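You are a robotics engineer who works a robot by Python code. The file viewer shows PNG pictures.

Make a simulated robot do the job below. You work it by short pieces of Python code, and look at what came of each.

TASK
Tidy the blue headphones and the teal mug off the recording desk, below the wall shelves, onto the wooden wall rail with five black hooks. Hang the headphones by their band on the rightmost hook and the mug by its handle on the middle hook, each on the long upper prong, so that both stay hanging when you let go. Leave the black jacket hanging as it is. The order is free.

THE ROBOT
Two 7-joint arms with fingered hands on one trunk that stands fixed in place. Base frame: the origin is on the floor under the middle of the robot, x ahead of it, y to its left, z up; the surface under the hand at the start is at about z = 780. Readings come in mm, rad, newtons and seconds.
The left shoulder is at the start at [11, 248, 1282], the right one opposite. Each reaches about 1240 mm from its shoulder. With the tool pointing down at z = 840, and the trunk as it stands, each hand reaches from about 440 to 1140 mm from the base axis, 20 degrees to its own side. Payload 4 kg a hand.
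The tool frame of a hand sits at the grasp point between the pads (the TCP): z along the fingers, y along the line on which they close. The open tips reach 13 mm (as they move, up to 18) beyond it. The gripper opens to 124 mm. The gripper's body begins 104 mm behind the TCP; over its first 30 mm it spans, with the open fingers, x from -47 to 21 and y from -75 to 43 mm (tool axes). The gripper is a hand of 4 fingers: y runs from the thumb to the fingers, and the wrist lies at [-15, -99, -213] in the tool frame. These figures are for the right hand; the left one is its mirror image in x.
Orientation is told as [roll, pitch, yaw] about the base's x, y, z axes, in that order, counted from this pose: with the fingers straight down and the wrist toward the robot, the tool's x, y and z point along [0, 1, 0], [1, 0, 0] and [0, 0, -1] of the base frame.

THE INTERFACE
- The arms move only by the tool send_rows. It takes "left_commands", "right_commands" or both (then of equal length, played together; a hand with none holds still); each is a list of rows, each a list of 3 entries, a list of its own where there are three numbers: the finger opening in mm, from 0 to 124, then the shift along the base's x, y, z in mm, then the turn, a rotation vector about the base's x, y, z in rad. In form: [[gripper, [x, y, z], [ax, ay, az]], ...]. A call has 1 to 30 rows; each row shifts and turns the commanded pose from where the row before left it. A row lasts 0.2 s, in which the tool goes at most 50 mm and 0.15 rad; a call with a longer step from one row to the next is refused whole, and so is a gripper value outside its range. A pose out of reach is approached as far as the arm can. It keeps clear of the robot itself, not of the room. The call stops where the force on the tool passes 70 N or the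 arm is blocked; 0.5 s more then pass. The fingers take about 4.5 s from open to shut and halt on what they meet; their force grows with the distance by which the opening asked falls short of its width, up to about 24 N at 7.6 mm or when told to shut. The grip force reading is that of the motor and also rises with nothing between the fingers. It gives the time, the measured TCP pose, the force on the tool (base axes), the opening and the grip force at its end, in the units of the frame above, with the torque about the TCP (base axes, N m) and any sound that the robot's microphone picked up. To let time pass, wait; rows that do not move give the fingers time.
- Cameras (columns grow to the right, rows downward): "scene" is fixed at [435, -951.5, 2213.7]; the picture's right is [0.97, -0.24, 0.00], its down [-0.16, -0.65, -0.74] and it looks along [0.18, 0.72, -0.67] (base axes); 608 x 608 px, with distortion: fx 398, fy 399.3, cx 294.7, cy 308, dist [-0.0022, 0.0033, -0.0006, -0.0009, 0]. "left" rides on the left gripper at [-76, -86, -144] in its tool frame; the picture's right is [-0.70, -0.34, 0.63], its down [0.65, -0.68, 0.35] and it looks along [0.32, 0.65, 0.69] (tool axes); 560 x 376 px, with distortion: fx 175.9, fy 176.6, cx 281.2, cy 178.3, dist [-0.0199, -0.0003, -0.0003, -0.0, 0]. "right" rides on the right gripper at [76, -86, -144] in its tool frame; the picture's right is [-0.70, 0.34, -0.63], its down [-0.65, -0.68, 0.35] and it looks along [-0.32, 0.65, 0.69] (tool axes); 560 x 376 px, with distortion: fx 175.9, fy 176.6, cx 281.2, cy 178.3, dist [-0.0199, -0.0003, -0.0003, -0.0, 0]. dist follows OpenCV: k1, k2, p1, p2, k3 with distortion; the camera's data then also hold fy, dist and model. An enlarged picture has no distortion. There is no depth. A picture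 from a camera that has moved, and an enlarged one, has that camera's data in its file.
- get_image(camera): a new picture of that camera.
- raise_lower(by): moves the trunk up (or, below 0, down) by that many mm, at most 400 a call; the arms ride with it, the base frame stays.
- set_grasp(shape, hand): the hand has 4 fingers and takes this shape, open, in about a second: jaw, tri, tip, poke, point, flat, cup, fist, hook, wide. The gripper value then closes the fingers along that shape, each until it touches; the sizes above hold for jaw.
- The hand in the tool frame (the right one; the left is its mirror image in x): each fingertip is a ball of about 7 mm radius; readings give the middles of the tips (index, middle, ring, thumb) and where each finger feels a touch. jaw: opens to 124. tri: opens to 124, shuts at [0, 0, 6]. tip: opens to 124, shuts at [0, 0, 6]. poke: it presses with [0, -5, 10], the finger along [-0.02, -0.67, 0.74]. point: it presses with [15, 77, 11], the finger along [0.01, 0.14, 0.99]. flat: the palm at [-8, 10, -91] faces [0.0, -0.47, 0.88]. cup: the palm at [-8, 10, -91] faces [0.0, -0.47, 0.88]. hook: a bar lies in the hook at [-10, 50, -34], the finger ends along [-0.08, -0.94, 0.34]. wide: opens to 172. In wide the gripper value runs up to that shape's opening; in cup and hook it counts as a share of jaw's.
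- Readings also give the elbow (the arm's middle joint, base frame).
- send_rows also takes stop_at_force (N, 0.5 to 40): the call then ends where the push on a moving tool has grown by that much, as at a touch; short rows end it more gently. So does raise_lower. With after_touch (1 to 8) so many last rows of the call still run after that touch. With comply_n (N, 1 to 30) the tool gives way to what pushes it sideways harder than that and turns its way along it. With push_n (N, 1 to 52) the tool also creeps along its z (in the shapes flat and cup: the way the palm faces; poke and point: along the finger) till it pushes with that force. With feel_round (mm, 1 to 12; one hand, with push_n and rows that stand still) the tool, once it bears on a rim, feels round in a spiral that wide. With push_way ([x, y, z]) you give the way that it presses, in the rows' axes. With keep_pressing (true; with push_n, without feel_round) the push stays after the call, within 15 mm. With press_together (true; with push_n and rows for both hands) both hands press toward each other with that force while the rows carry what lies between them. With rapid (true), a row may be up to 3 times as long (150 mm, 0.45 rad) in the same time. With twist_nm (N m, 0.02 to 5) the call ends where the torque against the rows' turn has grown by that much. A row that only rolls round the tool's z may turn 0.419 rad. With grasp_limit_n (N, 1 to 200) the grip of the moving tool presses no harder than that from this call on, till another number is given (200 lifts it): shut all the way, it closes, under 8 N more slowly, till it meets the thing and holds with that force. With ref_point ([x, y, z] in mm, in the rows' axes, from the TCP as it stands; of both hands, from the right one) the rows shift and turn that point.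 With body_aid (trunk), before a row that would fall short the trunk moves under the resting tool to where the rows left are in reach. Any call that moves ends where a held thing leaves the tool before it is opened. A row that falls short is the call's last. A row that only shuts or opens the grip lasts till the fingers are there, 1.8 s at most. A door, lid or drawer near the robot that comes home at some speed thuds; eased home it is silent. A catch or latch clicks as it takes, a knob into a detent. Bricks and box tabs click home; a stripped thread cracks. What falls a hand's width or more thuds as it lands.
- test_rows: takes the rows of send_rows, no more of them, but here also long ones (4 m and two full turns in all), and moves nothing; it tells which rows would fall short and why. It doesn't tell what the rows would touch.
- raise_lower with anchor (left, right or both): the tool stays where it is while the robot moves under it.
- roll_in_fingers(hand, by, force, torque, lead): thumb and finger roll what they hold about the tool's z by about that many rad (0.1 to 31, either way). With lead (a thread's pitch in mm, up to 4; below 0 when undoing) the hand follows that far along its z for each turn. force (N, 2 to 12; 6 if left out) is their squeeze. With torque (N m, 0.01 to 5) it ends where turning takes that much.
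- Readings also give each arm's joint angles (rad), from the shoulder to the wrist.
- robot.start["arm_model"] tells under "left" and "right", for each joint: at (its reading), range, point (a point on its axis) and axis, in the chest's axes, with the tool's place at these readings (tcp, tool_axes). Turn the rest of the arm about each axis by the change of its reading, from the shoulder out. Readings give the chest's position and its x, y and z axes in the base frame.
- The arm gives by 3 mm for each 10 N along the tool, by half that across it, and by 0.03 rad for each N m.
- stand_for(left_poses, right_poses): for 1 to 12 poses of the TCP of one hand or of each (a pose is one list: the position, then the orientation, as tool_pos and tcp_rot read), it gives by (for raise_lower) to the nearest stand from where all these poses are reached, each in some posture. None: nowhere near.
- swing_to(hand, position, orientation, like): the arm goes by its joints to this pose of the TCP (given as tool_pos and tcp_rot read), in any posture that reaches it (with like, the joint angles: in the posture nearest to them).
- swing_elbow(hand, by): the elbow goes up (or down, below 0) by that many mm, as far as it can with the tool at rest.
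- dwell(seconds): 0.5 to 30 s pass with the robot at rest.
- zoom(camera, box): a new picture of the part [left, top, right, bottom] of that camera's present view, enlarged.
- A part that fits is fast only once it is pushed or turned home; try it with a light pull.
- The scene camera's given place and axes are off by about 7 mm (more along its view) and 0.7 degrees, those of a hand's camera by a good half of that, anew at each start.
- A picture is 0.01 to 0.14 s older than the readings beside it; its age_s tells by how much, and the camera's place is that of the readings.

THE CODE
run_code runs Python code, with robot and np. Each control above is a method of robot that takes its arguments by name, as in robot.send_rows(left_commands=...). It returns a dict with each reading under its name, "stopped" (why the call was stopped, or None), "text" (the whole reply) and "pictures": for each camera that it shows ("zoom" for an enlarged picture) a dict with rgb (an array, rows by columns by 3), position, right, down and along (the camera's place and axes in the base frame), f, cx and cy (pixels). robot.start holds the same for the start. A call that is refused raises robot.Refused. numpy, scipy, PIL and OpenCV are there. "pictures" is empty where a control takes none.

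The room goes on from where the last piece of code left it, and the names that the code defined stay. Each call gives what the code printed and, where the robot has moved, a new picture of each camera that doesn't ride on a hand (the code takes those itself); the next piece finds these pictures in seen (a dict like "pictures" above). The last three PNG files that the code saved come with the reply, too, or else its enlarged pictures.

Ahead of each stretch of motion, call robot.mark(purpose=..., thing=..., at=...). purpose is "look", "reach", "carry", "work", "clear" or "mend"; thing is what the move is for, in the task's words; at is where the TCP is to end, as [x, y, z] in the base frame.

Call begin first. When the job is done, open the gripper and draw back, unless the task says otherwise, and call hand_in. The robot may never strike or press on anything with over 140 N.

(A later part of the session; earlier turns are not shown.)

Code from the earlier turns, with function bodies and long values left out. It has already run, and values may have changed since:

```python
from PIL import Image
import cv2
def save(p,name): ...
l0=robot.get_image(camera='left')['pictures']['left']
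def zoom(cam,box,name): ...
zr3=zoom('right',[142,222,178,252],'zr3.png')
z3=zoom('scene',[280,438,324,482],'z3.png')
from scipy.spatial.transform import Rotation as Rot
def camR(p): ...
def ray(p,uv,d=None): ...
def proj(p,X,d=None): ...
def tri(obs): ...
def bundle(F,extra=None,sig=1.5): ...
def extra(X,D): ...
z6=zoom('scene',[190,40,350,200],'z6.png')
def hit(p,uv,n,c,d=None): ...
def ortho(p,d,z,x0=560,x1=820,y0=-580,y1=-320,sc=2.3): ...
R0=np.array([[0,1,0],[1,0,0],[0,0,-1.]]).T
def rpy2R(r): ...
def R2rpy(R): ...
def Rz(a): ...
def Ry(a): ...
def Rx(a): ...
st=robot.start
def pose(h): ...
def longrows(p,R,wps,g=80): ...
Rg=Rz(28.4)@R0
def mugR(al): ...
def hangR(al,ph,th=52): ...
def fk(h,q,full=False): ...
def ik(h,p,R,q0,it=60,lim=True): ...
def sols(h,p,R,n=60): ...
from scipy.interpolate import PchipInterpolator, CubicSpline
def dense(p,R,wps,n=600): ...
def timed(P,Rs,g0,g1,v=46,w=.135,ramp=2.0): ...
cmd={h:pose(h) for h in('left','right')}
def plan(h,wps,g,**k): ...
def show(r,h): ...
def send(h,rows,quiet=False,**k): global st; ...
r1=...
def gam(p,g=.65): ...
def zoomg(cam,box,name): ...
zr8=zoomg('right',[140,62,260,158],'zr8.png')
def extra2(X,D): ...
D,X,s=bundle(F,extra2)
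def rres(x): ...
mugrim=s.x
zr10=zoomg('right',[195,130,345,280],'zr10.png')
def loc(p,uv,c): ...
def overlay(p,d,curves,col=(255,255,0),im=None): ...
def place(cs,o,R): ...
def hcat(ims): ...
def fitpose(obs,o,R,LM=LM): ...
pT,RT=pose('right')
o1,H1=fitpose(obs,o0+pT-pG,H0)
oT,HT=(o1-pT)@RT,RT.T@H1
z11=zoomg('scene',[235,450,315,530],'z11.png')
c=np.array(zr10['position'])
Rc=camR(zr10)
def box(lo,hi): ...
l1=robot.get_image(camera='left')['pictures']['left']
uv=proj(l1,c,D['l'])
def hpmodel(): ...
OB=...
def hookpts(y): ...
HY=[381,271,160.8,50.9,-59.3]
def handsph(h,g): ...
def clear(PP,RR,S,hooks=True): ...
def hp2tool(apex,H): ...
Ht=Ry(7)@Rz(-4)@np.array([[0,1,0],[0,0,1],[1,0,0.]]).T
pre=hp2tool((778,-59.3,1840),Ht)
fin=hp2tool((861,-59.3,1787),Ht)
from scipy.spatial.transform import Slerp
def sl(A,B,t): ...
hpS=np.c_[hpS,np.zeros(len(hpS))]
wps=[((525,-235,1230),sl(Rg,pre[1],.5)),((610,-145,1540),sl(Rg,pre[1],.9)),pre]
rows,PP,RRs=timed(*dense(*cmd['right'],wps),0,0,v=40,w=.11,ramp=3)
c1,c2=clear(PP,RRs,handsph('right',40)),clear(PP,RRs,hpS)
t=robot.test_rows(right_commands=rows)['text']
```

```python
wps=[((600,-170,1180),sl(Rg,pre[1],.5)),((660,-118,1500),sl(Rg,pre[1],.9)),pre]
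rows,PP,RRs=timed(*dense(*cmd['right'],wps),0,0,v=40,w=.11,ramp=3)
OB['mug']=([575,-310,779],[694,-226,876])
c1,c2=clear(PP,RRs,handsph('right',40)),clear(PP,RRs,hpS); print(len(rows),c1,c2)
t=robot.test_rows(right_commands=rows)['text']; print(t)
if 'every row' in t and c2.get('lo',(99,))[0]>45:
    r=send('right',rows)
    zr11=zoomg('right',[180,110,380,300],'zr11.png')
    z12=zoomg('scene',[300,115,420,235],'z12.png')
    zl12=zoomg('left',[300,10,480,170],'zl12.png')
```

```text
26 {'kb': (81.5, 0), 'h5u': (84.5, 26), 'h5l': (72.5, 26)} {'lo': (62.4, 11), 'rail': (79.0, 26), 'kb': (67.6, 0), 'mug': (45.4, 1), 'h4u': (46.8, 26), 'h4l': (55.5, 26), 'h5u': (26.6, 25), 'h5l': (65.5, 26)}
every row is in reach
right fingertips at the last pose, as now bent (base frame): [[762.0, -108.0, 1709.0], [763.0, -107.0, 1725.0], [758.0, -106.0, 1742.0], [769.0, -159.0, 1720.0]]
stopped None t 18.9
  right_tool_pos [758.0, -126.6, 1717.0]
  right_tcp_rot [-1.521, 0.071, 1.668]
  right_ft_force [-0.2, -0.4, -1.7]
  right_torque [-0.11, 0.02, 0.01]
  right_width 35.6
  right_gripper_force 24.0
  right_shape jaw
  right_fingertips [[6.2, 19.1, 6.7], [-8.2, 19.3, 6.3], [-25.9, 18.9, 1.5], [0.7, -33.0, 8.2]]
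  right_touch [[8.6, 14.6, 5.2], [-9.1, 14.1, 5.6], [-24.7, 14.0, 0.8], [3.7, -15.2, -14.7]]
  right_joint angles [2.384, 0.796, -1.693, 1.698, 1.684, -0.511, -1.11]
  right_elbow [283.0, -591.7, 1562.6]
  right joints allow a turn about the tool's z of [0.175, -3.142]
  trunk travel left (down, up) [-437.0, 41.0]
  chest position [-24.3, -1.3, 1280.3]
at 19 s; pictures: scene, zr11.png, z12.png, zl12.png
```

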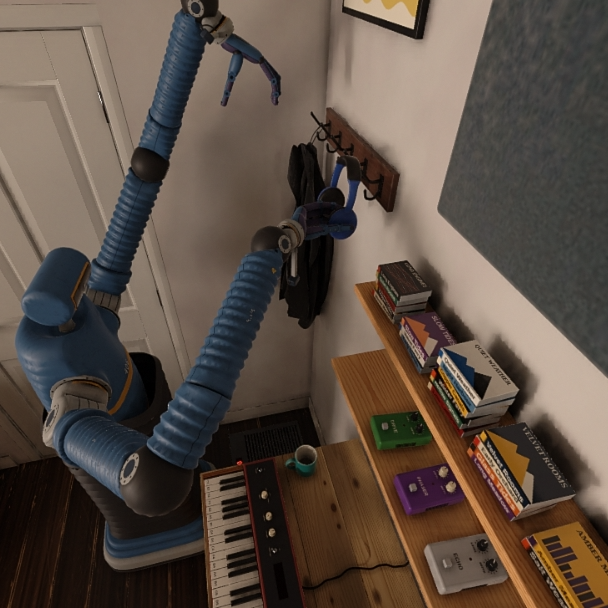

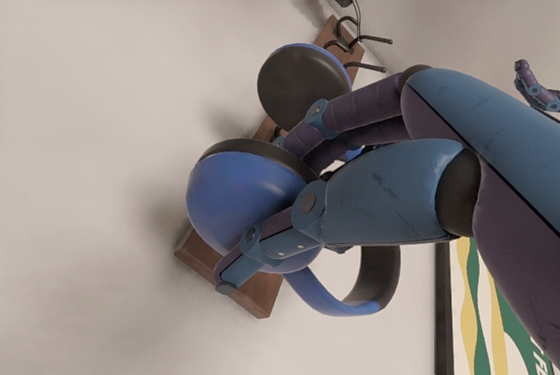

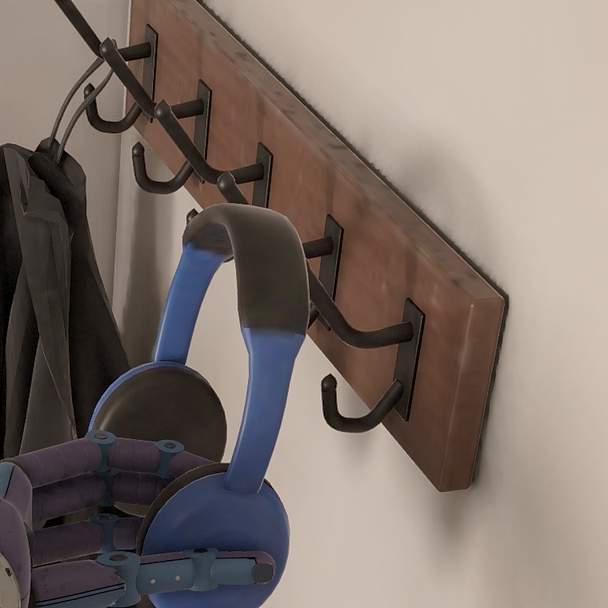

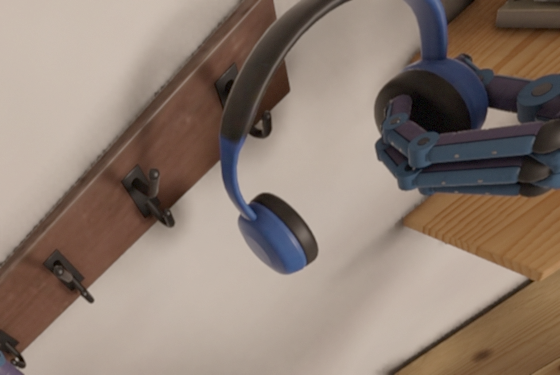

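```python
pT,RT=pose('right'); o2,H2=pT+RT@oT,RT@HT
hk=sum([hookpts(y) for y in HY],[]); railc=box([882.5,-113,1720.5],[901,435,1819.5])
obs=[('s',z12,'nJ',(245,482),4),('s',z12,'nP',(274,331),3),('s',z12,'fP',(203,250),4),('s',z12,'fC',(158,428),3),('s',z12,'nC',(213,545),4),
('l',zl12,'fJ',(248,212),2),('l',zl12,'fP',(232,140),2),('l',zl12,'fC',(278,234),2),('l',zl12,'nC',(430,108),3),
('r',zr11,'nJ',(294,269),4),('r',zr11,'nP',(368,302),6),('r',zr11,'fC',(305,89),3),('r',zr11,'nC',(259,205),5)]
o3,H3=fitpose(obs,o2,H2)
print(o2+H2@[0,131,0],o3+H3@[0,131,0],H3)
ims=[overlay(p,D[c],hk+railc,(0,255,0),overlay(p,D[c],place(hpmodel(),o3,H3))) for c,p in(('s',z12),('l',zl12),('r',zr11))]
Image.fromarray(ims[0]).save('o.png');Image.fromarray(hcat(ims[1:])).save('o2.png')
```

```text
[-0.8 -0.8 -1.  -1.5  1.6 -1.9 -1.6  3.2  0.2  0.7 -0.2  1.6  0.8 -2.1 -1.2  1.9 -0.8  2.3  0.1  1.7 -1.9  1.1 -0.5  1.4 -0.7  1.9]
[ 777.368  -62.652 1838.276] [ 789.71   -59.673 1838.452] [[ 0.074  0.197  0.978]
 [ 0.996  0.029 -0.081]
 [-0.045  0.98  -0.195]]
at 19 s; pictures: o.png, o2.png
```

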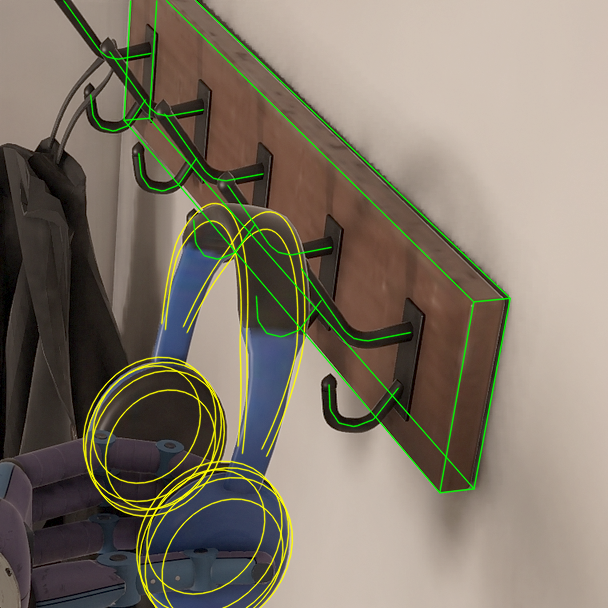

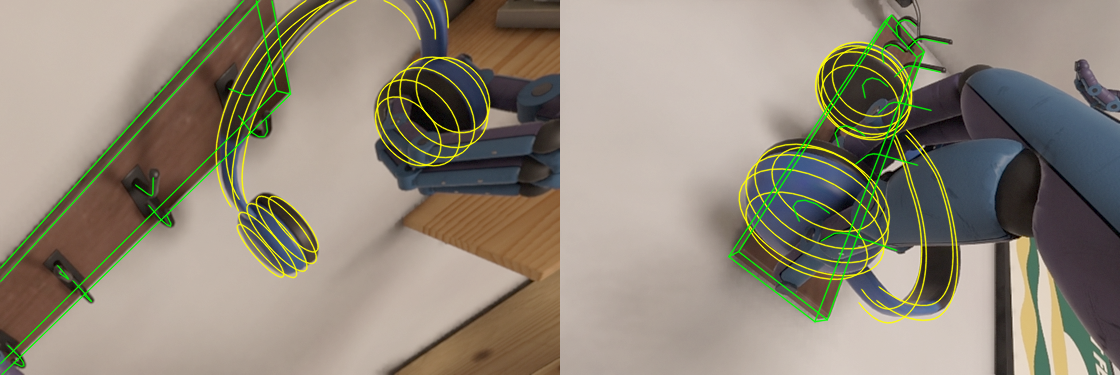

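```python
oT,HT=(o3-pT)@RT,RT.T@H3
cmd['right']=pose('right')
Hb=np.array([[0,1,0],[0,0,1],[1,0,0.]]).T
Ht=Ry(5.5)@Rz(-3)@Hb
wps=[hp2tool((810,-59.3,1841),sl(H3,Ht,.3)),hp2tool((836,-59.3,1838),sl(H3,Ht,.6)),hp2tool((856,-59.3,1812),Ht),hp2tool((860,-59.3,1795),Ht)]
rows,PP,RRs=timed(*dense(*cmd['right'],wps),0,0,v=12,w=.05)
hpS=np.vstack(place(hpmodel(),oT,HT)); hpS=np.c_[hpS,np.zeros(len(hpS))]
print(len(rows),clear(PP,RRs,handsph('right',40)),clear(PP,RRs,hpS))
t=robot.test_rows(right_commands=rows)['text']; print(t)
if 'every row' in t:
    r=send('right',rows)
    z13=zoomg('scene',[320,145,420,245],'z13.png')
    zl13=zoomg('left',[340,5,440,95],'zl13.png')
    pT,RT=pose('right'); print(pT+RT@(oT+HT@[0,131,0]))
```

```text
12 {'up': (28.8, 12), 'books': (53.8, 10), 'wall': (40.4, 12), 'rail': (35.2, 10), 'h5u': (53.4, 7), 'h5l': (26.9, 8)} {'wall': (13.2, 12), 'rail': (6.2, 12), 'h4u': (29.4, 7), 'h4l': (25.6, 9), 'h5u': (4.8, 12), 'h5l': (35.5, 12)}
every row is in reach
right fingertips at the last pose, as now bent (base frame): [[847.0, -104.0, 1662.0], [846.0, -103.0, 1678.0], [841.0, -103.0, 1695.0], [854.0, -155.0, 1672.0]]
stopped None t 21.8
  right_tool_pos [842.8, -123.4, 1669.3]
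  right_tcp_rot [-1.624, 0.048, 1.686]
  right_ft_force [0.2, -0.6, -2.0]
  right_torque [-0.14, 0.03, 0.03]
  right_width 35.6
  right_gripper_force 24.4
  right_shape jaw
  right_fingertips [[8.2, 18.9, 6.1], [-8.2, 19.3, 6.3], [-25.4, 19.4, 2.1], [0.7, -33.0, 8.2]]
  right_touch [[8.1, 15.6, 4.9], [-8.8, 14.2, 5.5], [-23.9, 15.8, 0.9], [2.8, -15.0, -15.2]]
  right_joint angles [2.25, 0.763, -1.717, 1.627, 1.602, -0.307, -1.189]
  right_elbow [328.4, -582.9, 1529.1]
  right joints allow a turn about the tool's z of [0.0, -3.491]
  trunk travel left (down, up) [-437.0, 41.0]
  chest position [-24.0, -1.3, 1280.8]
[ 860.572  -60.058 1795.424]
at 22 s; pictures: scene, z13.png, zl13.png
```

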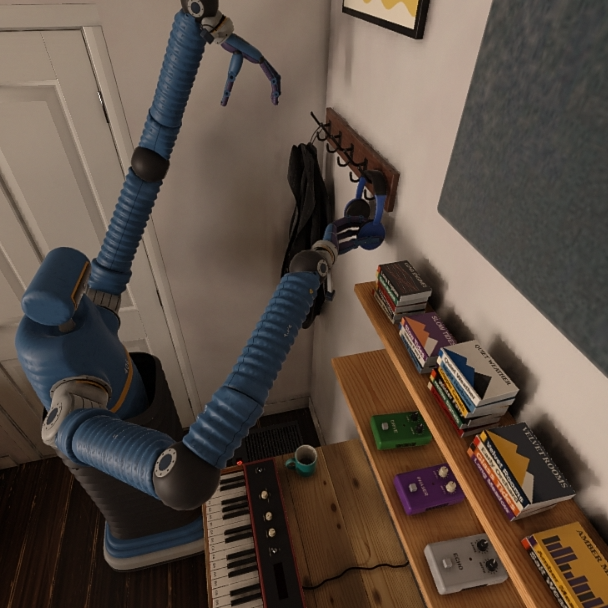

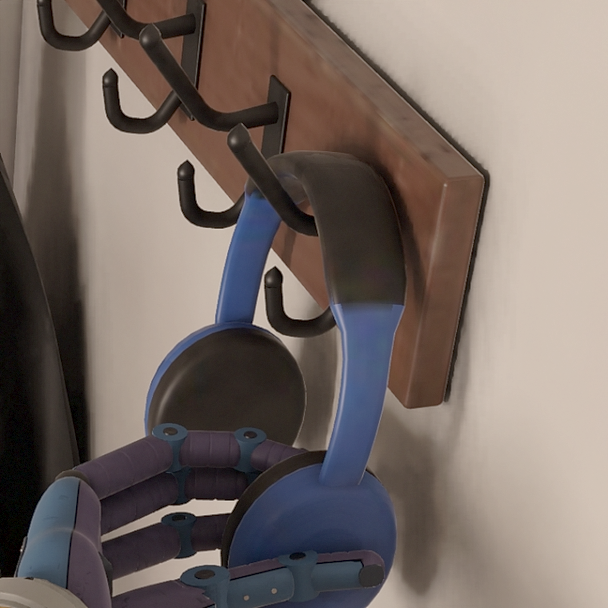

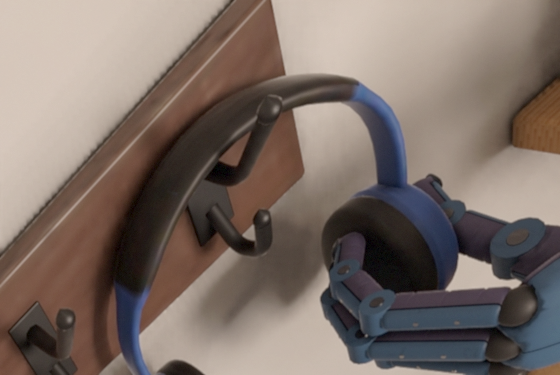

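```python
r=send('right',[[0,[0.1,0,-2],[0,0,0]]]*6,stop_at_force=2.0)
pT,RT=pose('right'); print(pT+RT@(oT+HT@[0,131,0]))
zl13=zoomg('left',[340,5,440,95],'zl13.png')
```

```text
stopped stopped in row 6 (right hand): the force on the tool changed by as much as was asked; the commanded pose now lies on the row's line, as far along as the tool got t 23.5
  right_tool_pos [844.1, -124.1, 1661.1]
  right_tcp_rot [-1.625, 0.046, 1.686]
  right_ft_force [0.9, 0.8, 1.3]
  right_torque [-0.07, 0.0, -0.01]
  right_width 35.6
  right_gripper_force 24.4
  right_shape jaw
  right_fingertips [[8.2, 18.9, 6.1], [-10.1, 18.8, 5.9], [-25.4, 18.0, 1.8], [0.7, -33.0, 8.2]]
  right_touch [[7.9, 14.9, 6.8], [-10.5, 13.9, 5.2], [-25.7, 14.2, 0.7], [3.2, -15.1, -15.0]]
  right_joint angles [2.243, 0.768, -1.721, 1.637, 1.576, -0.3, -1.166]
  right_elbow [327.3, -582.9, 1523.9]
  right joints allow a turn about the tool's z of [0.0, -3.491]
  trunk travel left (down, up) [-437.0, 41.0]
  chest position [-23.9, -1.2, 1280.8]
  stopped in row 6 (right hand) the force on the tool changed by as much as was asked; the commanded pose now lies on the row's line, as far along as the tool got
[ 861.772  -61.023 1787.371]
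at 24 s; pictures: scene, zl13.png
```

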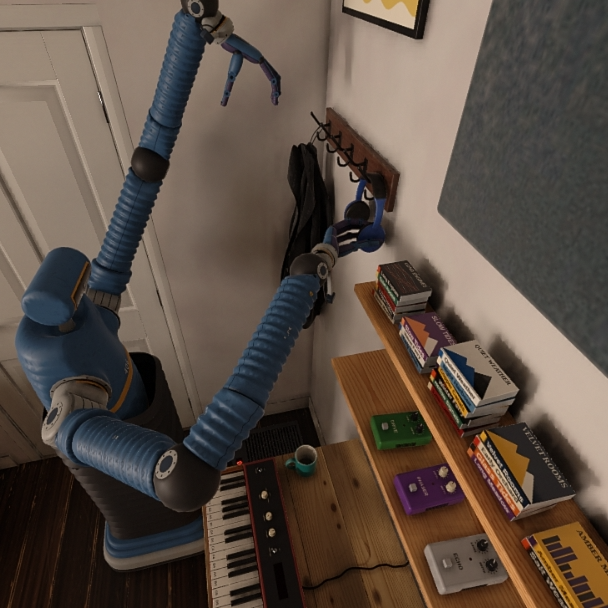

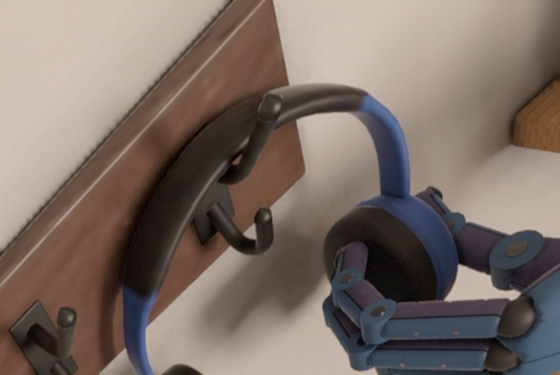

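```python
pT,RT=pose('right'); cmd['right']=(pT,RT)
park=np.array([640,-175,1655.])
robot.mark(purpose='clear',thing='blue headphones',at=park.tolist())
rows=[[80,[0,0,0],[0,0,0]]]+plan('right',[(pT+[-70,-8,-1],RT),(park,RT)],80,v=28)
t=robot.test_rows(right_commands=rows)['text']; print(t)
if 'every row' in t:
    r=send('right',rows)
    z13=zoomg('scene',[320,145,420,245],'z13.png')
    zl13=zoomg('left',[330,0,450,110],'zl13.png')
    z14=zoomg('scene',[260,100,380,220],'z14.png')
```

```text
every row is in reach
right fingertips at the last pose, as now bent (base frame): [[643.0, -155.0, 1647.0], [642.0, -154.0, 1665.0], [637.0, -155.0, 1679.0], [651.0, -206.0, 1657.0]]
stopped None t 27.3
  right_tool_pos [637.7, -175.0, 1656.2]
  right_tcp_rot [-1.624, 0.045, 1.686]
  right_ft_force [0.1, 0.0, 0.4]
  right_torque [0.0, 0.0, 0.0]
  right_width 81.8
  right_gripper_force 0.1
  right_shape jaw
  right_fingertips [[8.2, 47.7, 5.0], [-8.7, 46.9, 4.6], [-25.4, 47.9, 0.0], [1.0, -48.1, 4.3]]
  right_joint angles [2.403, 1.056, -1.676, 2.073, 1.372, -0.463, -0.829]
  right_elbow [211.3, -681.9, 1491.0]
  right joints allow a turn about the tool's z of [3.665, -3.316]
  trunk travel left (down, up) [-437.0, 41.0]
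  chest position [-24.5, -1.2, 1280.3]
at 27 s; pictures: scene, z13.png, zl13.png, z14.png
```

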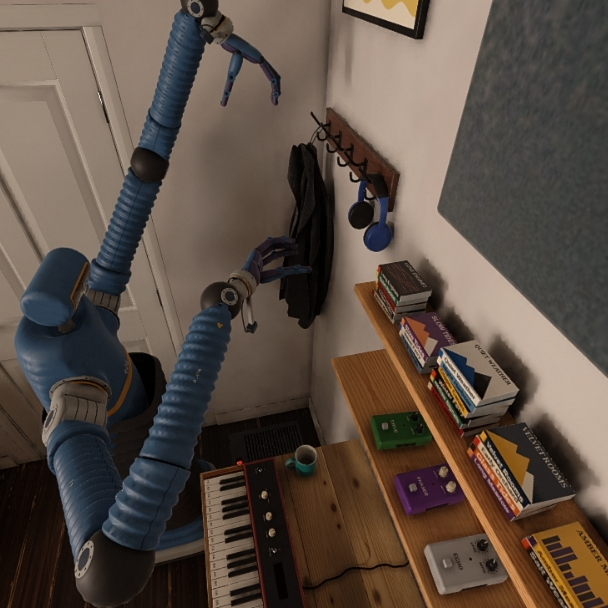

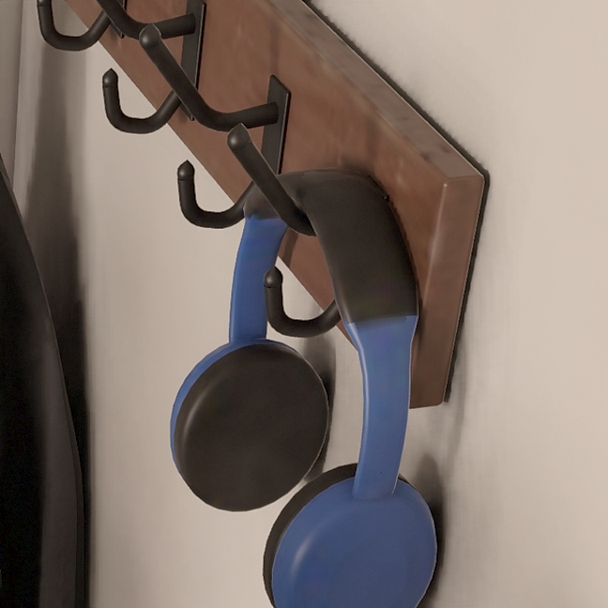

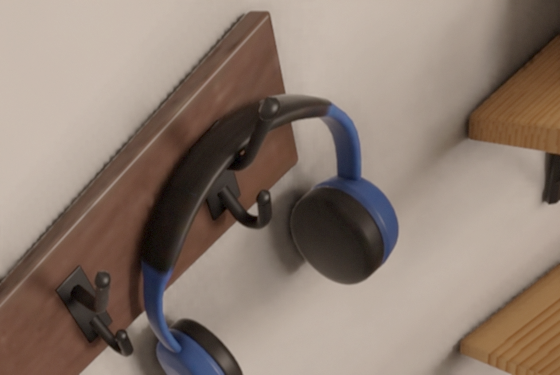

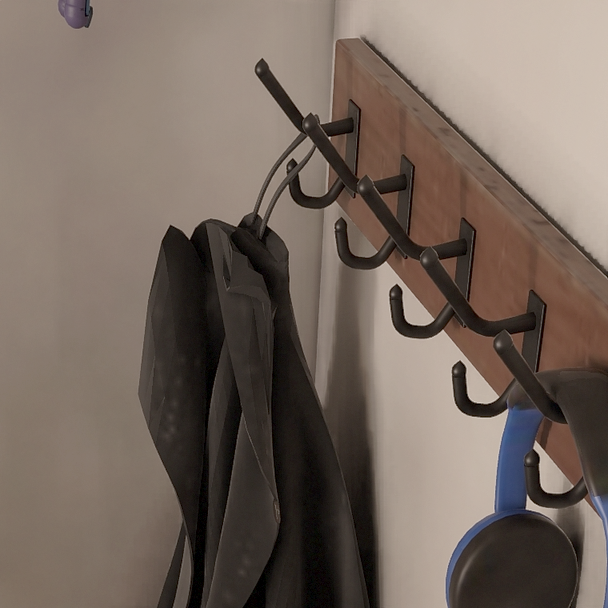

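```python
z15=zoomg('scene',[225,220,325,320],'z15.png')
def orthoF(p,d,o,e1,e2,r1_,r2_,sc=2.5,step=20):
    a=np.arange(r1_[0],r1_[1],1/sc); b=np.arange(r2_[1],r2_[0],-1/sc); A,B=np.meshgrid(a,b)
    G=np.array(o,float)+A[...,None]*np.array(e1)+B[...,None]*np.array(e2)
    uv=proj(p,G,d).astype(np.float32); im=cv2.remap(gam(p),uv[...,0],uv[...,1],cv2.INTER_LINEAR)
    for x in range(r1_[0],r1_[1],step):
        cv2.putText(im,str(x),(int((x-r1_[0])*sc)-10,12),0,.35,(255,255,0))
        for y in range(r2_[0],r2_[1],step): cv2.circle(im,(int((x-r1_[0])*sc),int((r2_[1]-y)*sc)),1,(255,255,0))
    for y in range(r2_[0],r2_[1],step): cv2.putText(im,str(y),(3,int((r2_[1]-y)*sc)+3),0,.35,(255,255,0))
    return im
pT,RT=pose('right'); p0=np.array(robot.start['right_tool_pos'])
Image.fromarray(hcat([orthoF(z15,D['s'],pT,RT[:,1],RT[:,2],(-100,100),(-140,40),3),orthoF(z6,D['s'],p0,R0[:,1],R0[:,2],(-100,100),(-140,40),3)])).save('o.png')
mc=np.array([mugrim[0],mugrim[1],779.])
Image.fromarray(hcat([orthoF(p,D[c],mc,[-1,0,0],[0,0,1],(20,90),(-10,110),5,10) for c,p in(('r',zr8),('r',zr10),('s',z3))])).save('o2.png')
Image.fromarray(orthoF(zr3,D['r'],mc+[0,0,70],[1,0,0],[0,1,0],(-90,50),(-50,50),5,10)).save('o3.png')
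```

```text
at 27 s; pictures: o.png, o2.png, o3.png
```

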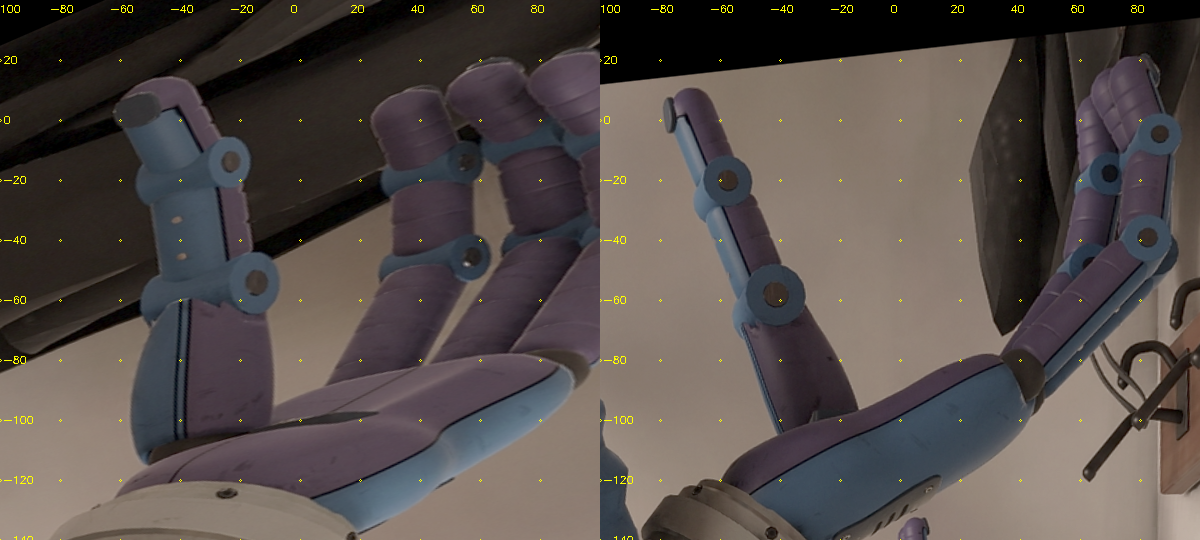

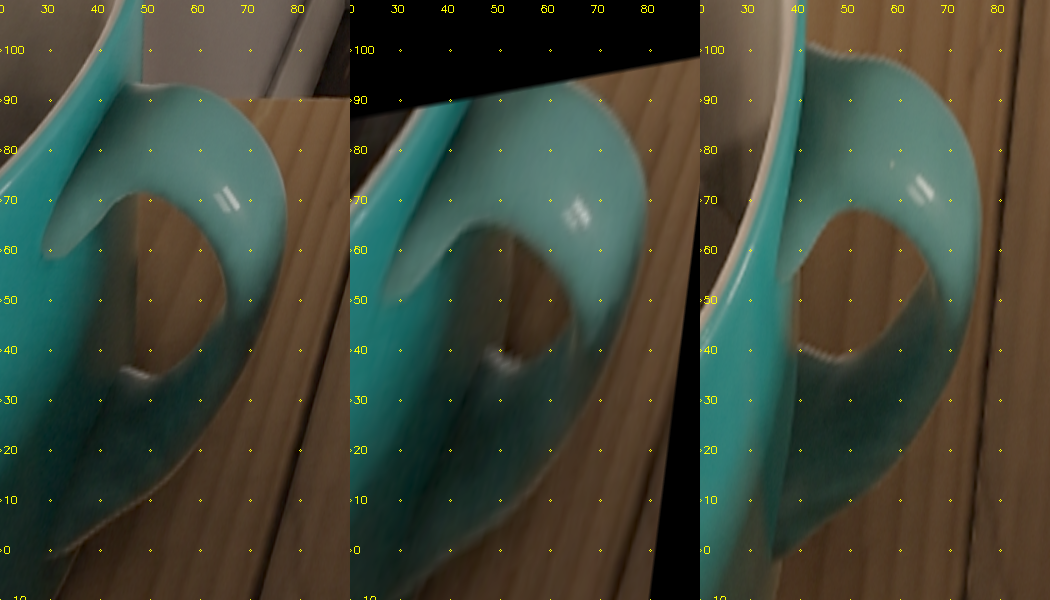

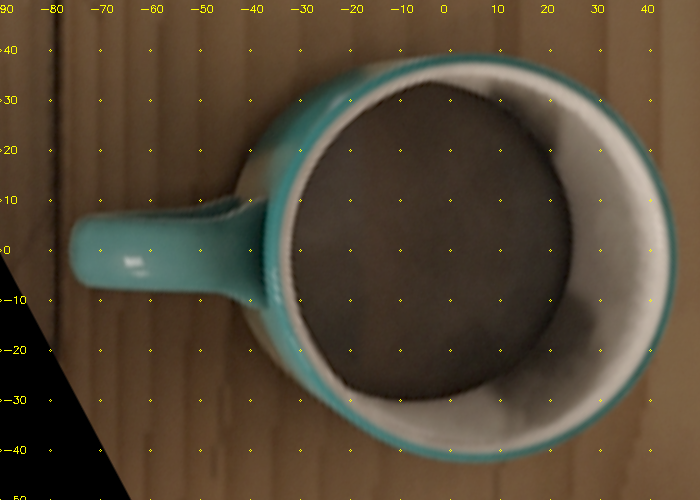

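```python
print('inner floor height',hit(z3,(350,282),[0,1,0],mc[1]+33,D['s']))
sc0=robot.start['pictures']['scene']
print('jacket',[hit(z14,(140,380),[0,1,0],y,D['s']) for y in(330,380)],[hit(sc0,(281,270),[0,1,0],y,D['s']) for y in(330,380)],hit(sc0,(305,328),[0,1,0],350,D['s']))
print([hit(l0,uv,[1,0,0],830,D['l']) for uv in[(265,195),(300,191),(335,205),(368,228)]])
def mugmodel():
    t=np.linspace(0,2*np.pi,48); cs=[np.c_[r_*np.cos(t),r_*np.sin(t),np.full(48,z)] for r_,z in[(37,1),(39.5,10),(40,35),(40,65),(40,96)]]
    inn=np.array([(40,71),(45,77),(50,78.5),(56,77.5),(61,74),(66,66),(68,56),(65.5,43),(59,32),(49,25),(40,24)]); out=np.array([(40,85),(50,85.5),(58,84.5),(66,80),(73,70),(76,56),(73,41),(65,27),(53,18),(40,12)])
    for c in(inn,out):
        c=CubicSpline(np.arange(len(c)),c)(np.linspace(0,len(c)-1,40))
        for y in(-6,6): cs.append(np.c_[c[:,0],np.full(len(c),y),c[:,1]])
    return cs
M0=Rz(180)
def graspM(al,ga,h=55,yc=6,zc=-13):
    al,ga=np.radians([al,ga]); y=np.array([-np.sin(al),np.cos(al),0]); z=np.array([np.cos(al)*np.cos(ga),np.sin(al)*np.cos(ga),-np.sin(ga)])
    R=M0@np.array([np.cross(y,z),y,z]).T
    return mc+[0,0,h]-R@[0,yc,zc],R
def hangM(ph,th=52):
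    ph,th=np.radians([ph,th]); u=np.array([np.sin(th),0,np.cos(th)]); Y=np.array([0,1.,0])
    eh=np.cos(ph)*u-np.sin(ph)*Y; ea=np.sin(ph)*u+np.cos(ph)*Y
    return np.array([eh,np.cross(ea,eh),ea]).T
gp,gR=graspM(25,12); mT,MT=(mc-gp)@gR,gR.T@M0
def mug2tool(W,Q,M):
    R=M@MT.T; return np.array(W)-M@np.array(Q)-R@mT,R
tip3=hookpts(160.8)[0][0]; pd=np.array([-.62,0,.785])
Mh=hangM(18)
preM=mug2tool(tip3+30*pd,(54,0,58),Mh); finM=mug2tool(tip3-46*pd,(61.5,0,64),Mh)
print(gp,gR,preM,finM[0],tip3,sep='\n')
OB['jacket']=([715,270,1000],[901,560,1740]); OB['hp']=([825,-145,1600],[901,30,1800]); OB['rhand']=([400,-350,1560],[660,-95,1740])
mugS=np.vstack(place(mugmodel(),mT,MT)); mugS=np.c_[mugS,np.zeros(len(mugS))]
rw,PP,RRs=timed(*dense(*preM,[mug2tool(tip3-12*pd,(54,0,58),Mh),finM]),0,0,v=5)
print(clear(PP,RRs,handsph('left',84)),clear(PP,RRs,mugS),sep='\n')
print('grasp');sols('left',gp,gR,30)
print('hang');sols('left',*finM,30)
```

```text
inner floor height [ 660.44  -235.016  786.422]
jacket [array([ 724.682,  330.   , 1646.313]), array([ 735.978,  380.   , 1624.171])] [array([ 695.136,  330.   , 1254.   ]), array([ 705.276,  380.   , 1216.497])] [810.018 350.    880.929]
[array([ 830.   ,  370.993, 1710.593]), array([ 830.   ,  304.744, 1613.175]), array([ 830.   ,  285.652, 1384.164]), array([830.   , 308.4  , 857.604])]
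[ 637.991 -267.952  831.297]
[[ 0.188  0.423 -0.887]
 [ 0.088 -0.906 -0.413]
 [-0.978  0.    -0.208]]
(array([ 767.619,  167.718, 1818.929]), array([[-0.434,  0.241,  0.868],
       [-0.872,  0.131, -0.472],
       [-0.227, -0.962,  0.154]]))
[ 807.657  164.33  1753.737]
[ 817.579  160.8   1819.8  ]
{'wall': (64.8, 18), 'rail': (46.9, 18), 'jacket': (32.8, 18), 'h2l': (76.9, 10), 'h3u': (8.5, 15), 'h3l': (18.8, 12)}
{'wall': (41.0, 18), 'rail': (22.0, 18), 'jacket': (45.2, 13), 'hp': (79.2, 18), 'h2u': (62.0, 5), 'h2l': (56.3, 12), 'h3u': (-2.5, 18), 'h3l': (4.5, 18), 'h4u': (64.4, 7), 'h4l': (58.0, 18)}
grasp
[ 1.31 -0.04 -2.15  0.82 -2.86 -1.14 -0.71] [ 505.  198. 1125.] 0.0
[ 0.87 -0.02 -1.05  0.82  2.17 -1.31 -0.24] [419. 204. 961.] 0.38
[ 0.77 -0.1  -0.76  0.82  1.86 -1.43 -0.18] [389. 171. 931.] 0.3
[ 0.65 -0.4  -0.    0.83  1.08 -1.77 -0.22] [330.  48. 922.] 0.01
[ 1.43 -0.16 -2.57  0.82  0.77  1.24  2.25] [ 511.  144. 1179.] 0.0
[ 1.16  0.02 -1.77  0.82 -0.17  1.13  2.62] [ 485.  224. 1066.] 0.38
[ 1.05  0.03 -1.5   0.82 -0.48  1.17  2.74] [ 463.  227. 1024.] 0.26
hang
[ 2.58  0.65 -1.98  1.48  1.81 -0.9  -2.85] [ 256.  537. 1640.] 0.15
[ 2.4   0.69 -1.7   1.48  1.63 -1.06 -2.82] [ 303.  552. 1589.] 0.18
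[ 1.95  0.61 -0.99  1.48  1.24 -1.44 -2.88] [ 416.  520. 1464.] 0.12
[ 1.71 -0.4   0.5   1.49 -0.33 -1.99  2.39] [ 488.   61. 1378.] 0.0
[ 2.67  0.62 -2.13  1.48 -1.22  0.81  0.26] [ 231.  522. 1667.] 0.3
[ 2.42  0.69 -1.73  1.48 -1.49  1.04  0.32] [ 297.  551. 1595.] 0.55
[ 2.03  0.65 -1.12  1.48 -1.82  1.37  0.29] [ 395.  534. 1488.] 0.64
[ 1.75  0.44 -0.61  1.48 -2.16  1.67  0.15] [ 476.  452. 1397.] 0.33
[-0.65  2.46  1.29  1.49 -1.42  0.97  0.31] [ 278.  546. 1616.] 0.1
at 27 s; pictures: none, as the robot has not moved
```

```python
OB['jacket']=([690,270,850],[901,560,1730])
Mh=hangM(21)
preM=mug2tool(tip3+30*pd,(54,0,58),Mh); finM=mug2tool(tip3-46*pd,(60,0,63),Mh)
pL,RL=pose('left'); print(pL,st['left_joint angles']); cmd['left']=(pL,RL)
above=(gp+[6,14,105],gR)
wpsA=[((585,90,1420),sl(RL,gR,.45)),((625,-170,1090),sl(RL,gR,.88)),above]
rowsA,PP,RRs=timed(*dense(pL,RL,wpsA),124,124,v=48,w=.14)
print(len(rowsA),clear(PP,RRs,handsph('left',124)))
def sim(h,PP,RRs,q):
    out=[]
    for p,R in zip(PP,RRs.as_matrix()):
        q,e,el=ik(h,p,R,q); out.append(np.r_[q,e,el])
    return np.array(out)
QA=sim('left',PP,RRs,st['left_joint angles']); print(np.round(QA[::3],2))
print(robot.test_rows(left_commands=rowsA[:30])['text'])
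lift=(gp+[0,15,90],gR)
print(Rot.from_matrix(preM[1]@gR.T).as_rotvec())
wpsB=[lift,((650,-70,1170),sl(gR,preM[1],.3)),((680,120,1560),sl(gR,preM[1],.75)),(preM[0]+[-40,-3,-25],sl(gR,preM[1],.98)),preM]
rowsB,PPb,RRb=timed(*dense(gp,gR,wpsB),0,0,v=42,w=.12)
print(len(rowsB),clear(PPb,RRb,handsph('left',84)),clear(PPb,RRb,mugS))
QB=sim('left',PPb,RRb,QA[-1,:7]); print(np.round(QB[::3],2))
allw=[(PP[i],RRs[i].as_matrix()) for i in range(3,len(PP),3)]+[above,(gp,gR)]+[(PPb[i],RRb[i].as_matrix()) for i in range(3,len(PPb),3)]+[preM,finM]
print(len(allw),robot.test_rows(left_commands=longrows(pL,RL,allw))['text'])
```

```text
[ 594.6  219.  1908.9] [2.571, 0.298, -1.377, 0.658, 1.548, -2.014, 0.387]
25 {'wall': (55.2, 25), 'mug': (23.5, 25), 'jacket': (37.6, 13)}
[[   2.57    0.3    -1.39    0.66    1.55   -2.01    0.39    0.    283.85  364.59 1710.77]
 [   2.42    0.51   -1.28    1.09    1.7    -1.97    0.66    0.    317.52  470.1  1640.42]
 [   2.2     0.68   -1.2     1.46    1.86   -1.8     0.85    0.    348.2   548.66 1541.84]
 [   1.98    0.78   -1.17    1.71    1.95   -1.57    0.92    0.    367.22  589.64 1449.07]
 [   1.74    0.81   -1.17    1.85    1.99   -1.32    0.89    0.    384.79  602.63 1359.22]
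 [   1.51    0.72   -1.19    1.84    2.04   -1.11    0.76    0.    423.34  566.15 1268.72]
 [   1.3     0.54   -1.19    1.69    2.12   -1.02    0.52    0.    460.97  484.65 1168.15]
 [   1.11    0.33   -1.18    1.44    2.22   -1.06    0.23    0.    467.86  382.56 1070.72]
 [   0.99    0.12   -1.16    1.1     2.29   -1.19   -0.06    0.    453.5   276.31 1008.32]]
every row is in reach
left fingertips at the last pose, as now bent (base frame): [[665.0, -318.0, 945.0], [668.0, -317.0, 929.0], [676.0, -314.0, 913.0], [612.0, -191.0, 938.0]]
[-0.271  1.596  1.813]
29 {'wall': (61.2, 3), 'rail': (85.1, 29), 'desk': (15.1, 0), 'kb': (60.5, 0), 'mug': (-11.0, 2), 'jacket': (25.7, 13), 'h2u': (88.2, 29), 'h2l': (85.0, 29), 'h3u': (41.6, 29), 'h3l': (45.0, 29)} {'wall': (80.9, 29), 'rail': (69.8, 29), 'desk': (1.0, 0), 'kb': (33.1, 1), 'mug': (0.0, 0), 'jacket': (46.2, 26), 'h2u': (60.6, 29), 'h2l': (73.8, 29), 'h3u': (18.5, 29), 'h3l': (56.1, 29), 'h4u': (71.6, 29)}
[[   0.92   -0.     -1.17    0.82    2.29   -1.27   -0.27    0.    430.96  213.35  975.44]
 [   0.96    0.09   -1.16    1.04    2.29   -1.21   -0.12    0.    445.9   260.93  995.28]
 [   0.97    0.28   -1.1     1.34    2.35   -1.05    0.15    0.    438.88  359.82 1006.58]
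 [   0.95    0.51   -1.05    1.63    2.41   -0.76    0.48    0.    401.01  474.43 1021.28]
 [   1.05    0.73   -1.09    1.86    2.4    -0.46    0.85    0.    373.75  571.17 1094.15]
 [   1.47    0.95   -1.42    2.04    2.35   -0.13    1.36    0.    340.67  650.24 1252.7 ]
 [   2.3     0.97   -2.16    2.12    2.59    0.11    1.71    0.    262.79  659.54 1478.73]
 [   2.83    0.78   -2.56    2.08    2.86    0.07    2.      0.    159.21  599.33 1637.29]
 [   2.97    0.65   -2.57    1.9     2.24   -0.25    3.      0.09  117.01  545.2  1696.91]
 [   2.97    0.48   -2.57    1.57    2.49   -0.62    3.      0.18  124.82  469.66 1739.95]]
21 left hand would fall short: row 18, 19 (row 18: joint 3, 5 at its end (1 is at the shoulder); short by 113.0 mm and 0.279 rad; another posture of the arm reaches the last pose; with body_aid the robot looks for a place from which the rows are in reach)
left fingertips at the last pose, as now bent (base frame): [[832.0, 183.0, 1694.0], [824.0, 168.0, 1689.0], [812.0, 157.0, 1683.0], [790.0, 157.0, 1823.0]]
at 27 s; pictures: scene
```

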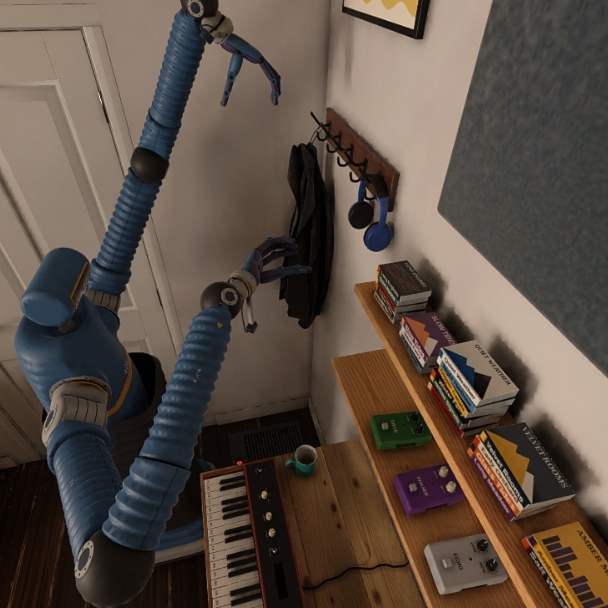

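```python
print('corner',hit(z14,(334,20),[1,0,0],903,D['s']),hit(sc0,(311,385),[1,0,0],903,D['s']),'floor line',hit(sc0,(200,427),[0,0,1],0,D['s']),hit(sc0,(20,462),[0,0,1],0,D['s']))
def armclear(h,Q):
    out={}
    for i,q in enumerate(Q):
        p,R,pts,_=fk(h,q[:7],True); t=np.linspace(0,1,12)[:,None]
        W=np.vstack([pts[1]+t*(pts[3]-pts[1]),pts[3]+t*(pts[5]-pts[3])]); rad=np.r_[np.full(12,75),np.linspace(70,50,12)]
        for k,(lo,hi) in OB.items():
            d=(np.linalg.norm(np.maximum(np.maximum(np.array(lo)-W,W-np.array(hi)),0),axis=1)-rad).min()
            if k not in out or d<out[k][0]: out[k]=(round(float(d)),i)
    return {k:v for k,v in out.items() if v[0]<120}
def jpath(h,qs,n):
    qs=np.array(qs); Q=PchipInterpolator(np.arange(len(qs)),qs)(np.linspace(0,len(qs)-1,n+2)[1:-1])
    return [fk(h,q) for q in Q]
q_ab=ik('left',*above,[1.0,.1,-1.2,1,2.3,-1.2,-.1])[0]; q_pre=ik('left',*preM,[2.35,.65,-1.5,1.45,1.55,-1.2,-2.7])[0]
print(q_ab,q_pre)
for p,R in jpath('left',[st['left_joint angles'],q_ab],5): print(p,R[:,2],R[:,1])
print()
for p,R in jpath('left',[q_ab,q_pre],5): print(p,R[:,2],R[:,1])
```

```text
corner [ 903.     503.036 1814.627] [903.    496.062 228.527] floor line [196.641 510.298   0.   ] [-828.95   519.952    0.   ]
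[ 0.994  0.095 -1.177  1.042  2.323 -1.204 -0.107] [ 2.352  0.677 -1.481  1.411  1.62  -1.238 -2.931]
[ 728.121  134.692 1751.401] [-0.16   0.002 -0.987] [ 0.949 -0.276 -0.154]
[ 810.298   47.409 1563.652] [-0.329 -0.036 -0.944] [ 0.812 -0.521 -0.263]
[ 833.022  -38.257 1371.993] [-0.506 -0.107 -0.856] [ 0.638 -0.714 -0.288]
[ 803.39  -118.888 1195.919] [-0.678 -0.202 -0.706] [ 0.487 -0.843 -0.227]
[ 734.984 -191.52  1048.869] [-0.817 -0.308 -0.488] [ 0.409 -0.906 -0.112]

[ 730.011 -185.031 1011.252] [-0.575 -0.336 -0.746] [ 0.182 -0.941  0.284]
[ 818.042 -109.788 1124.857] [-0.021 -0.253 -0.967] [-0.229 -0.94   0.251]
[ 882.332  -33.138 1281.436] [ 0.519 -0.214 -0.827] [-0.524 -0.844 -0.111]
[ 899.425   40.081 1466.674] [ 0.85  -0.252 -0.463] [-0.51  -0.614 -0.602]
[ 859.268  107.388 1654.55 ] [ 0.927 -0.365 -0.087] [-0.192 -0.261 -0.946]
at 27 s; pictures: none, as the robot has not moved
```

```python
OB['lwall']=([-1000,495,0],[901,600,3000]); OB['brk']=([730,-2000,1160],[901,-265,1330]); OB.pop('rhand',None)
OB['lhand']=([420,115,1890],[690,300,2200]); OB['gear']=([280,-2000,779],[890,-740,950])
def graspM(al,ga,h=55,yc=6,zc=-13):
    al,ga=np.radians([al,ga]); y=np.array([-np.sin(al),-np.cos(al),0]); z=np.array([np.cos(al)*np.cos(ga),-np.sin(al)*np.cos(ga),-np.sin(ga)])
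    R=M0@np.array([np.cross(y,z),y,z]).T
    return mc+[0,0,h]-R@[0,yc,zc],R
def hangM(ph,th=52):
    ph,th=np.radians([ph,th]); u=np.array([np.sin(th),0,np.cos(th)]); Y=np.array([0,-1.,0])
    eh=np.cos(ph)*u-np.sin(ph)*Y; ea=np.sin(ph)*u+np.cos(ph)*Y
    return np.array([eh,np.cross(ea,eh),ea]).T
gp,gR=graspM(26,15,56); mT,MT=(mc-gp)@gR,gR.T@M0
Mh=hangM(21)
preM=mug2tool(tip3+30*pd,(54,0,58),Mh); finM=mug2tool(tip3-46*pd,(60,0,63),Mh)
print(gp,gR,preM,finM[0],sep='\n')
mugS=np.vstack(place(mugmodel(),mT,MT)); mugS=np.c_[mugS,np.zeros(len(mugS))]
rw,PP,RRs=timed(*dense(*preM,[mug2tool(tip3-12*pd,(54,0,58),Mh),finM]),0,0,v=5)
print(clear(PP,RRs,handsph('right',84)),clear(PP,RRs,mugS),sep='\n')
print(clear([gp],Rot.from_matrix([gR]),handsph('right',124)))
print(st['right_joint angles'])
print('grasp');sols('right',gp,gR,40)
print('pre');sols('right',*preM,40)
print('hang');sols('right',*finM,40)
z16=zoomg('scene',[270,400,478,608],'z16.png')
```

```text
[ 638.135 -267.904  831.635]
[[-0.233  0.438 -0.868]
 [ 0.113  0.899  0.423]
 [ 0.966  0.    -0.259]]
(array([ 768.045,  151.444, 1819.039]), array([[ 0.514,  0.231,  0.826],
       [-0.818, -0.157,  0.553],
       [ 0.257, -0.96 ,  0.108]]))
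[ 809.339  153.961 1754.828]
{'wall': (63.3, 18), 'rail': (45.1, 18), 'hp': (76.9, 17), 'lhand': (-4.1, 0), 'h3u': (6.8, 15), 'h3l': (19.9, 13), 'h4u': (85.9, 5), 'h4l': (70.5, 12)}
{'wall': (39.6, 18), 'rail': (20.6, 18), 'jacket': (62.1, 18), 'hp': (70.5, 18), 'lhand': (63.9, 0), 'h2u': (67.9, 7), 'h2l': (61.5, 18), 'h3u': (-1.1, 18), 'h3l': (5.7, 18), 'h4u': (59.6, 5), 'h4l': (52.4, 13)}
{'wall': (65.9, 0), 'desk': (16.5, 0), 'kb': (50.7, 0), 'mug': (-1.4, 0)}
[2.403, 1.056, -1.676, 2.073, 1.372, -0.463, -0.829]
grasp
[ 1.53  0.55 -2.57  1.07 -2.81 -1.53 -1.05] [ 463. -502. 1228.] 0.0
[ 1.18  0.73 -1.75  1.07  2.86 -1.53 -0.69] [ 386. -570. 1116.] 0.0
[ 0.88  0.71 -1.15  1.08  2.48 -1.63 -0.48] [ 341. -561. 1027.] 0.37
[ 0.64  0.54 -0.55  1.08  2.06 -1.85 -0.3 ] [ 308. -498.  934.] 0.16
[ 0.58  0.39 -0.24  1.07  1.81 -2.01 -0.23] [ 302. -439.  894.] 0.0
[ 1.47  0.61 -2.39  1.07  0.19  1.51  2.17] [ 446. -526. 1207.] 0.17
[ 0.91  0.72 -1.21  1.07 -0.63  1.62  2.65] [ 345. -563. 1034.] 0.35
[ 0.69  0.59 -0.69  1.08 -0.98  1.79  2.81] [ 314. -518.  955.] 0.19
pre
[ 2.54  0.18 -1.81  1.17  1.85 -1.03 -2.75] [ 312. -307. 1703.] 0.25
[ 1.81 -0.38 -0.09  1.17  0.14 -1.88  3.  ] [ 472.  -54. 1429.] 0.0
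[ 2.65  0.14 -2.    1.17 -1.1   0.93  0.34] [ 273. -291. 1730.] 0.32
[ 2.45  0.19 -1.64  1.17 -1.45  1.14  0.41] [ 346. -314. 1676.] 0.52
[ 2.24  0.17 -1.27  1.17 -1.77  1.36  0.4 ] [ 412. -303. 1610.] 0.57
[ 2.03  0.06 -0.86  1.17 -2.13  1.6   0.31] [ 468. -250. 1532.] 0.41
[ 1.89 -0.12 -0.51  1.17 -2.5   1.77  0.14] [ 490. -170. 1471.] 0.23
[ 1.82 -0.29 -0.23  1.17 -2.83  1.86 -0.04] [ 483.  -93. 1438.] 0.03
hang
[ 2.07  0.16 -1.15  1.22  1.19 -1.39 -2.74] [ 460. -299. 1541.] 0.26
[ 1.86  0.01 -0.74  1.22  0.82 -1.62 -2.89] [ 502. -229. 1454.] 0.11
[ 1.68 -0.4  -0.07  1.22  0.07 -1.83  2.95] [ 482.  -43. 1369.] 0.0
[ 2.84 -0.08 -2.57  1.22 -0.36  0.58 -0.01] [ 197. -189. 1765.] 0.0
[ 2.72  0.06 -2.3   1.22 -0.84  0.69  0.26] [ 248. -252. 1746.] 0.25
[ 2.5   0.19 -1.88  1.23 -1.33  0.93  0.44] [ 332. -311. 1687.] 0.47
[ 2.19  0.2  -1.35  1.23 -1.79  1.26  0.44] [ 429. -317. 1585.] 0.6
[ 1.9   0.05 -0.83  1.23 -2.23  1.57  0.29] [ 496. -249. 1473.] 0.43
[ 1.7  -0.28 -0.25  1.22 -2.86  1.81 -0.06] [ 499.  -94. 1380.] 0.0
at 27 s; pictures: z16.png
```

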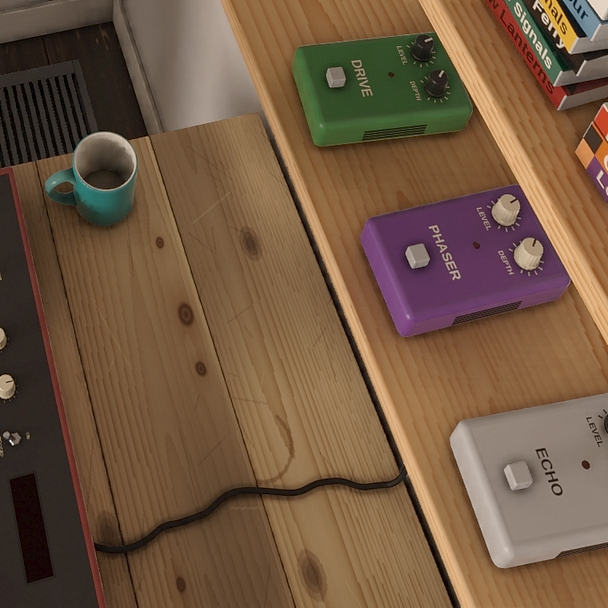

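```python
print('plug',hit(zr10,(535,298),[1,0,0],890,D['r']),hit(r1,(395,252),[1,0,0],890,D['r']),'gear side',hit(r1,(380,318),[0,0,1],779,D['r']))
OB['plug']=([850,-660,779],[901,-540,930])
OB['lhand']=([505,190,1890],[690,300,2200]); OB['lcam']=([470,110,2030],[530,200,2100])
gp,gR=graspM(26,24,57); mT,MT=(mc-gp)@gR,gR.T@M0
preM=mug2tool(tip3+30*pd,(54,0,58),Mh); finM=mug2tool(tip3-46*pd,(60,0,63),Mh)
mugS=np.vstack(place(mugmodel(),mT,MT)); mugS=np.c_[mugS,np.zeros(len(mugS))]
rw,PP,RRs=timed(*dense(*preM,[mug2tool(tip3-12*pd,(54,0,58),Mh),finM]),0,0,v=5)
print(clear(PP,RRs,handsph('right',84)))
pT,RT=pose('right'); cmd['right']=(pT,RT); qn=np.array(st['right_joint angles'])
above=(gp+[14,-14,85],gR)
q_ab=ik('right',*above,[1.05,.8,-1.3,1.2,2.45,-1.45,-.4])[0]; q_pre=ik('right',*preM,[2.35,.2,-1.5,1.15,1.55,-1.2,-2.7])[0]
print(q_ab,q_pre)
JA=jpath('right',[qn,q_ab],3); JB=jpath('right',[q_ab,q_pre],4)
for p,R in JA+JB: print(p,R[:,2],R[:,1])
wpsA=[((580,-200,1400),JA[0][1]),((560,-235,1160),JA[1][1]),((595,-265,1000),JA[2][1]),above]
rowsA,PP,RRs=timed(*dense(pT,RT,wpsA),124,124,v=46,w=.135)
print(len(rowsA),clear(PP,RRs,handsph('right',124)))
QA=sim('right',PP,RRs,qn); print(np.round(QA[::3],2),armclear('right',QA))
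print(robot.test_rows(right_commands=rowsA[:30])['text'])
print(Rot.from_matrix(gR@RT.T).as_rotvec())
```

```text
plug [ 890.    -649.056  883.817] [ 890.    -657.511  888.145] gear side [ 880.04  -836.262  779.   ]
{'wall': (63.7, 18), 'rail': (45.7, 18), 'hp': (71.1, 18), 'lhand': (68.7, 0), 'h3u': (8.6, 15), 'h3l': (19.2, 12), 'h4u': (79.5, 13), 'h4l': (65.5, 12)}
[ 1.044  0.821 -1.268  1.234  2.504 -1.538 -0.469] [ 2.327  0.212 -1.436  1.137  1.653 -1.217 -2.917]
[ 760.256 -221.244 1462.738] [ 0.811  0.011 -0.585] [0.086 0.987 0.137]
[ 785.106 -246.779 1244.081] [ 0.249  0.073 -0.966] [0.293 0.945 0.147]
[ 735.505 -260.085 1057.699] [-0.402  0.24  -0.883] [0.408 0.911 0.062]
[ 762.242 -214.    1019.002] [-0.426  0.254 -0.868] [0.069 0.966 0.248]
[ 858.489 -140.019 1175.937] [ 0.182  0.188 -0.965] [-0.413  0.905  0.099]
[ 907.062  -54.471 1383.241] [ 0.689  0.254 -0.679] [-0.635  0.664 -0.396]
[ 878.524   44.357 1612.179] [ 0.866  0.442 -0.233] [-0.376  0.27  -0.886]
24 {'wall': (59.3, 24), 'kb': (74.1, 22), 'mug': (6.9, 24), 'brk': (-1.4, 19), 'plug': (64.7, 24)}
[[   2.4     1.06   -1.68    2.07    1.38   -0.46   -0.84    0.    209.21 -683.89 1488.71]
 [   2.38    1.11   -1.7     2.19    1.35   -0.58   -0.59    0.    196.24 -698.64 1468.13]
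 [   2.33    1.18   -1.76    2.3     1.42   -0.69   -0.39    0.    185.57 -714.55 1436.68]
 [   2.23    1.22   -1.85    2.34    1.53   -0.72   -0.3     0.    183.53 -725.49 1401.75]
 [   2.09    1.24   -1.94    2.28    1.74   -0.72   -0.35    0.    192.31 -729.31 1369.09]
 [   1.92    1.19   -1.99    2.1     2.08   -0.76   -0.51    0.    227.29 -718.73 1343.29]
 [   1.72    1.08   -1.98    1.82    2.43   -0.93   -0.68    0.    285.49 -690.83 1307.82]
 [   1.54    0.93   -1.96    1.49    2.73   -1.19   -0.75    0.    347.99 -645.33 1256.25]
 [   1.39    0.82   -1.87    1.23    2.86   -1.43   -0.7     0.    382.22 -605.02 1199.41]] {'lo': (95, 17), 'wall': (61, 24), 'brk': (1, 19), 'plug': (67, 24)}
every row is in reach
right fingertips at the last pose, as now bent (base frame): [[667.0, -236.0, 921.0], [674.0, -239.0, 905.0], [684.0, -243.0, 892.0], [629.0, -323.0, 913.0]]
[ 0.483  2.754 -0.205]
at 27 s; pictures: scene
```

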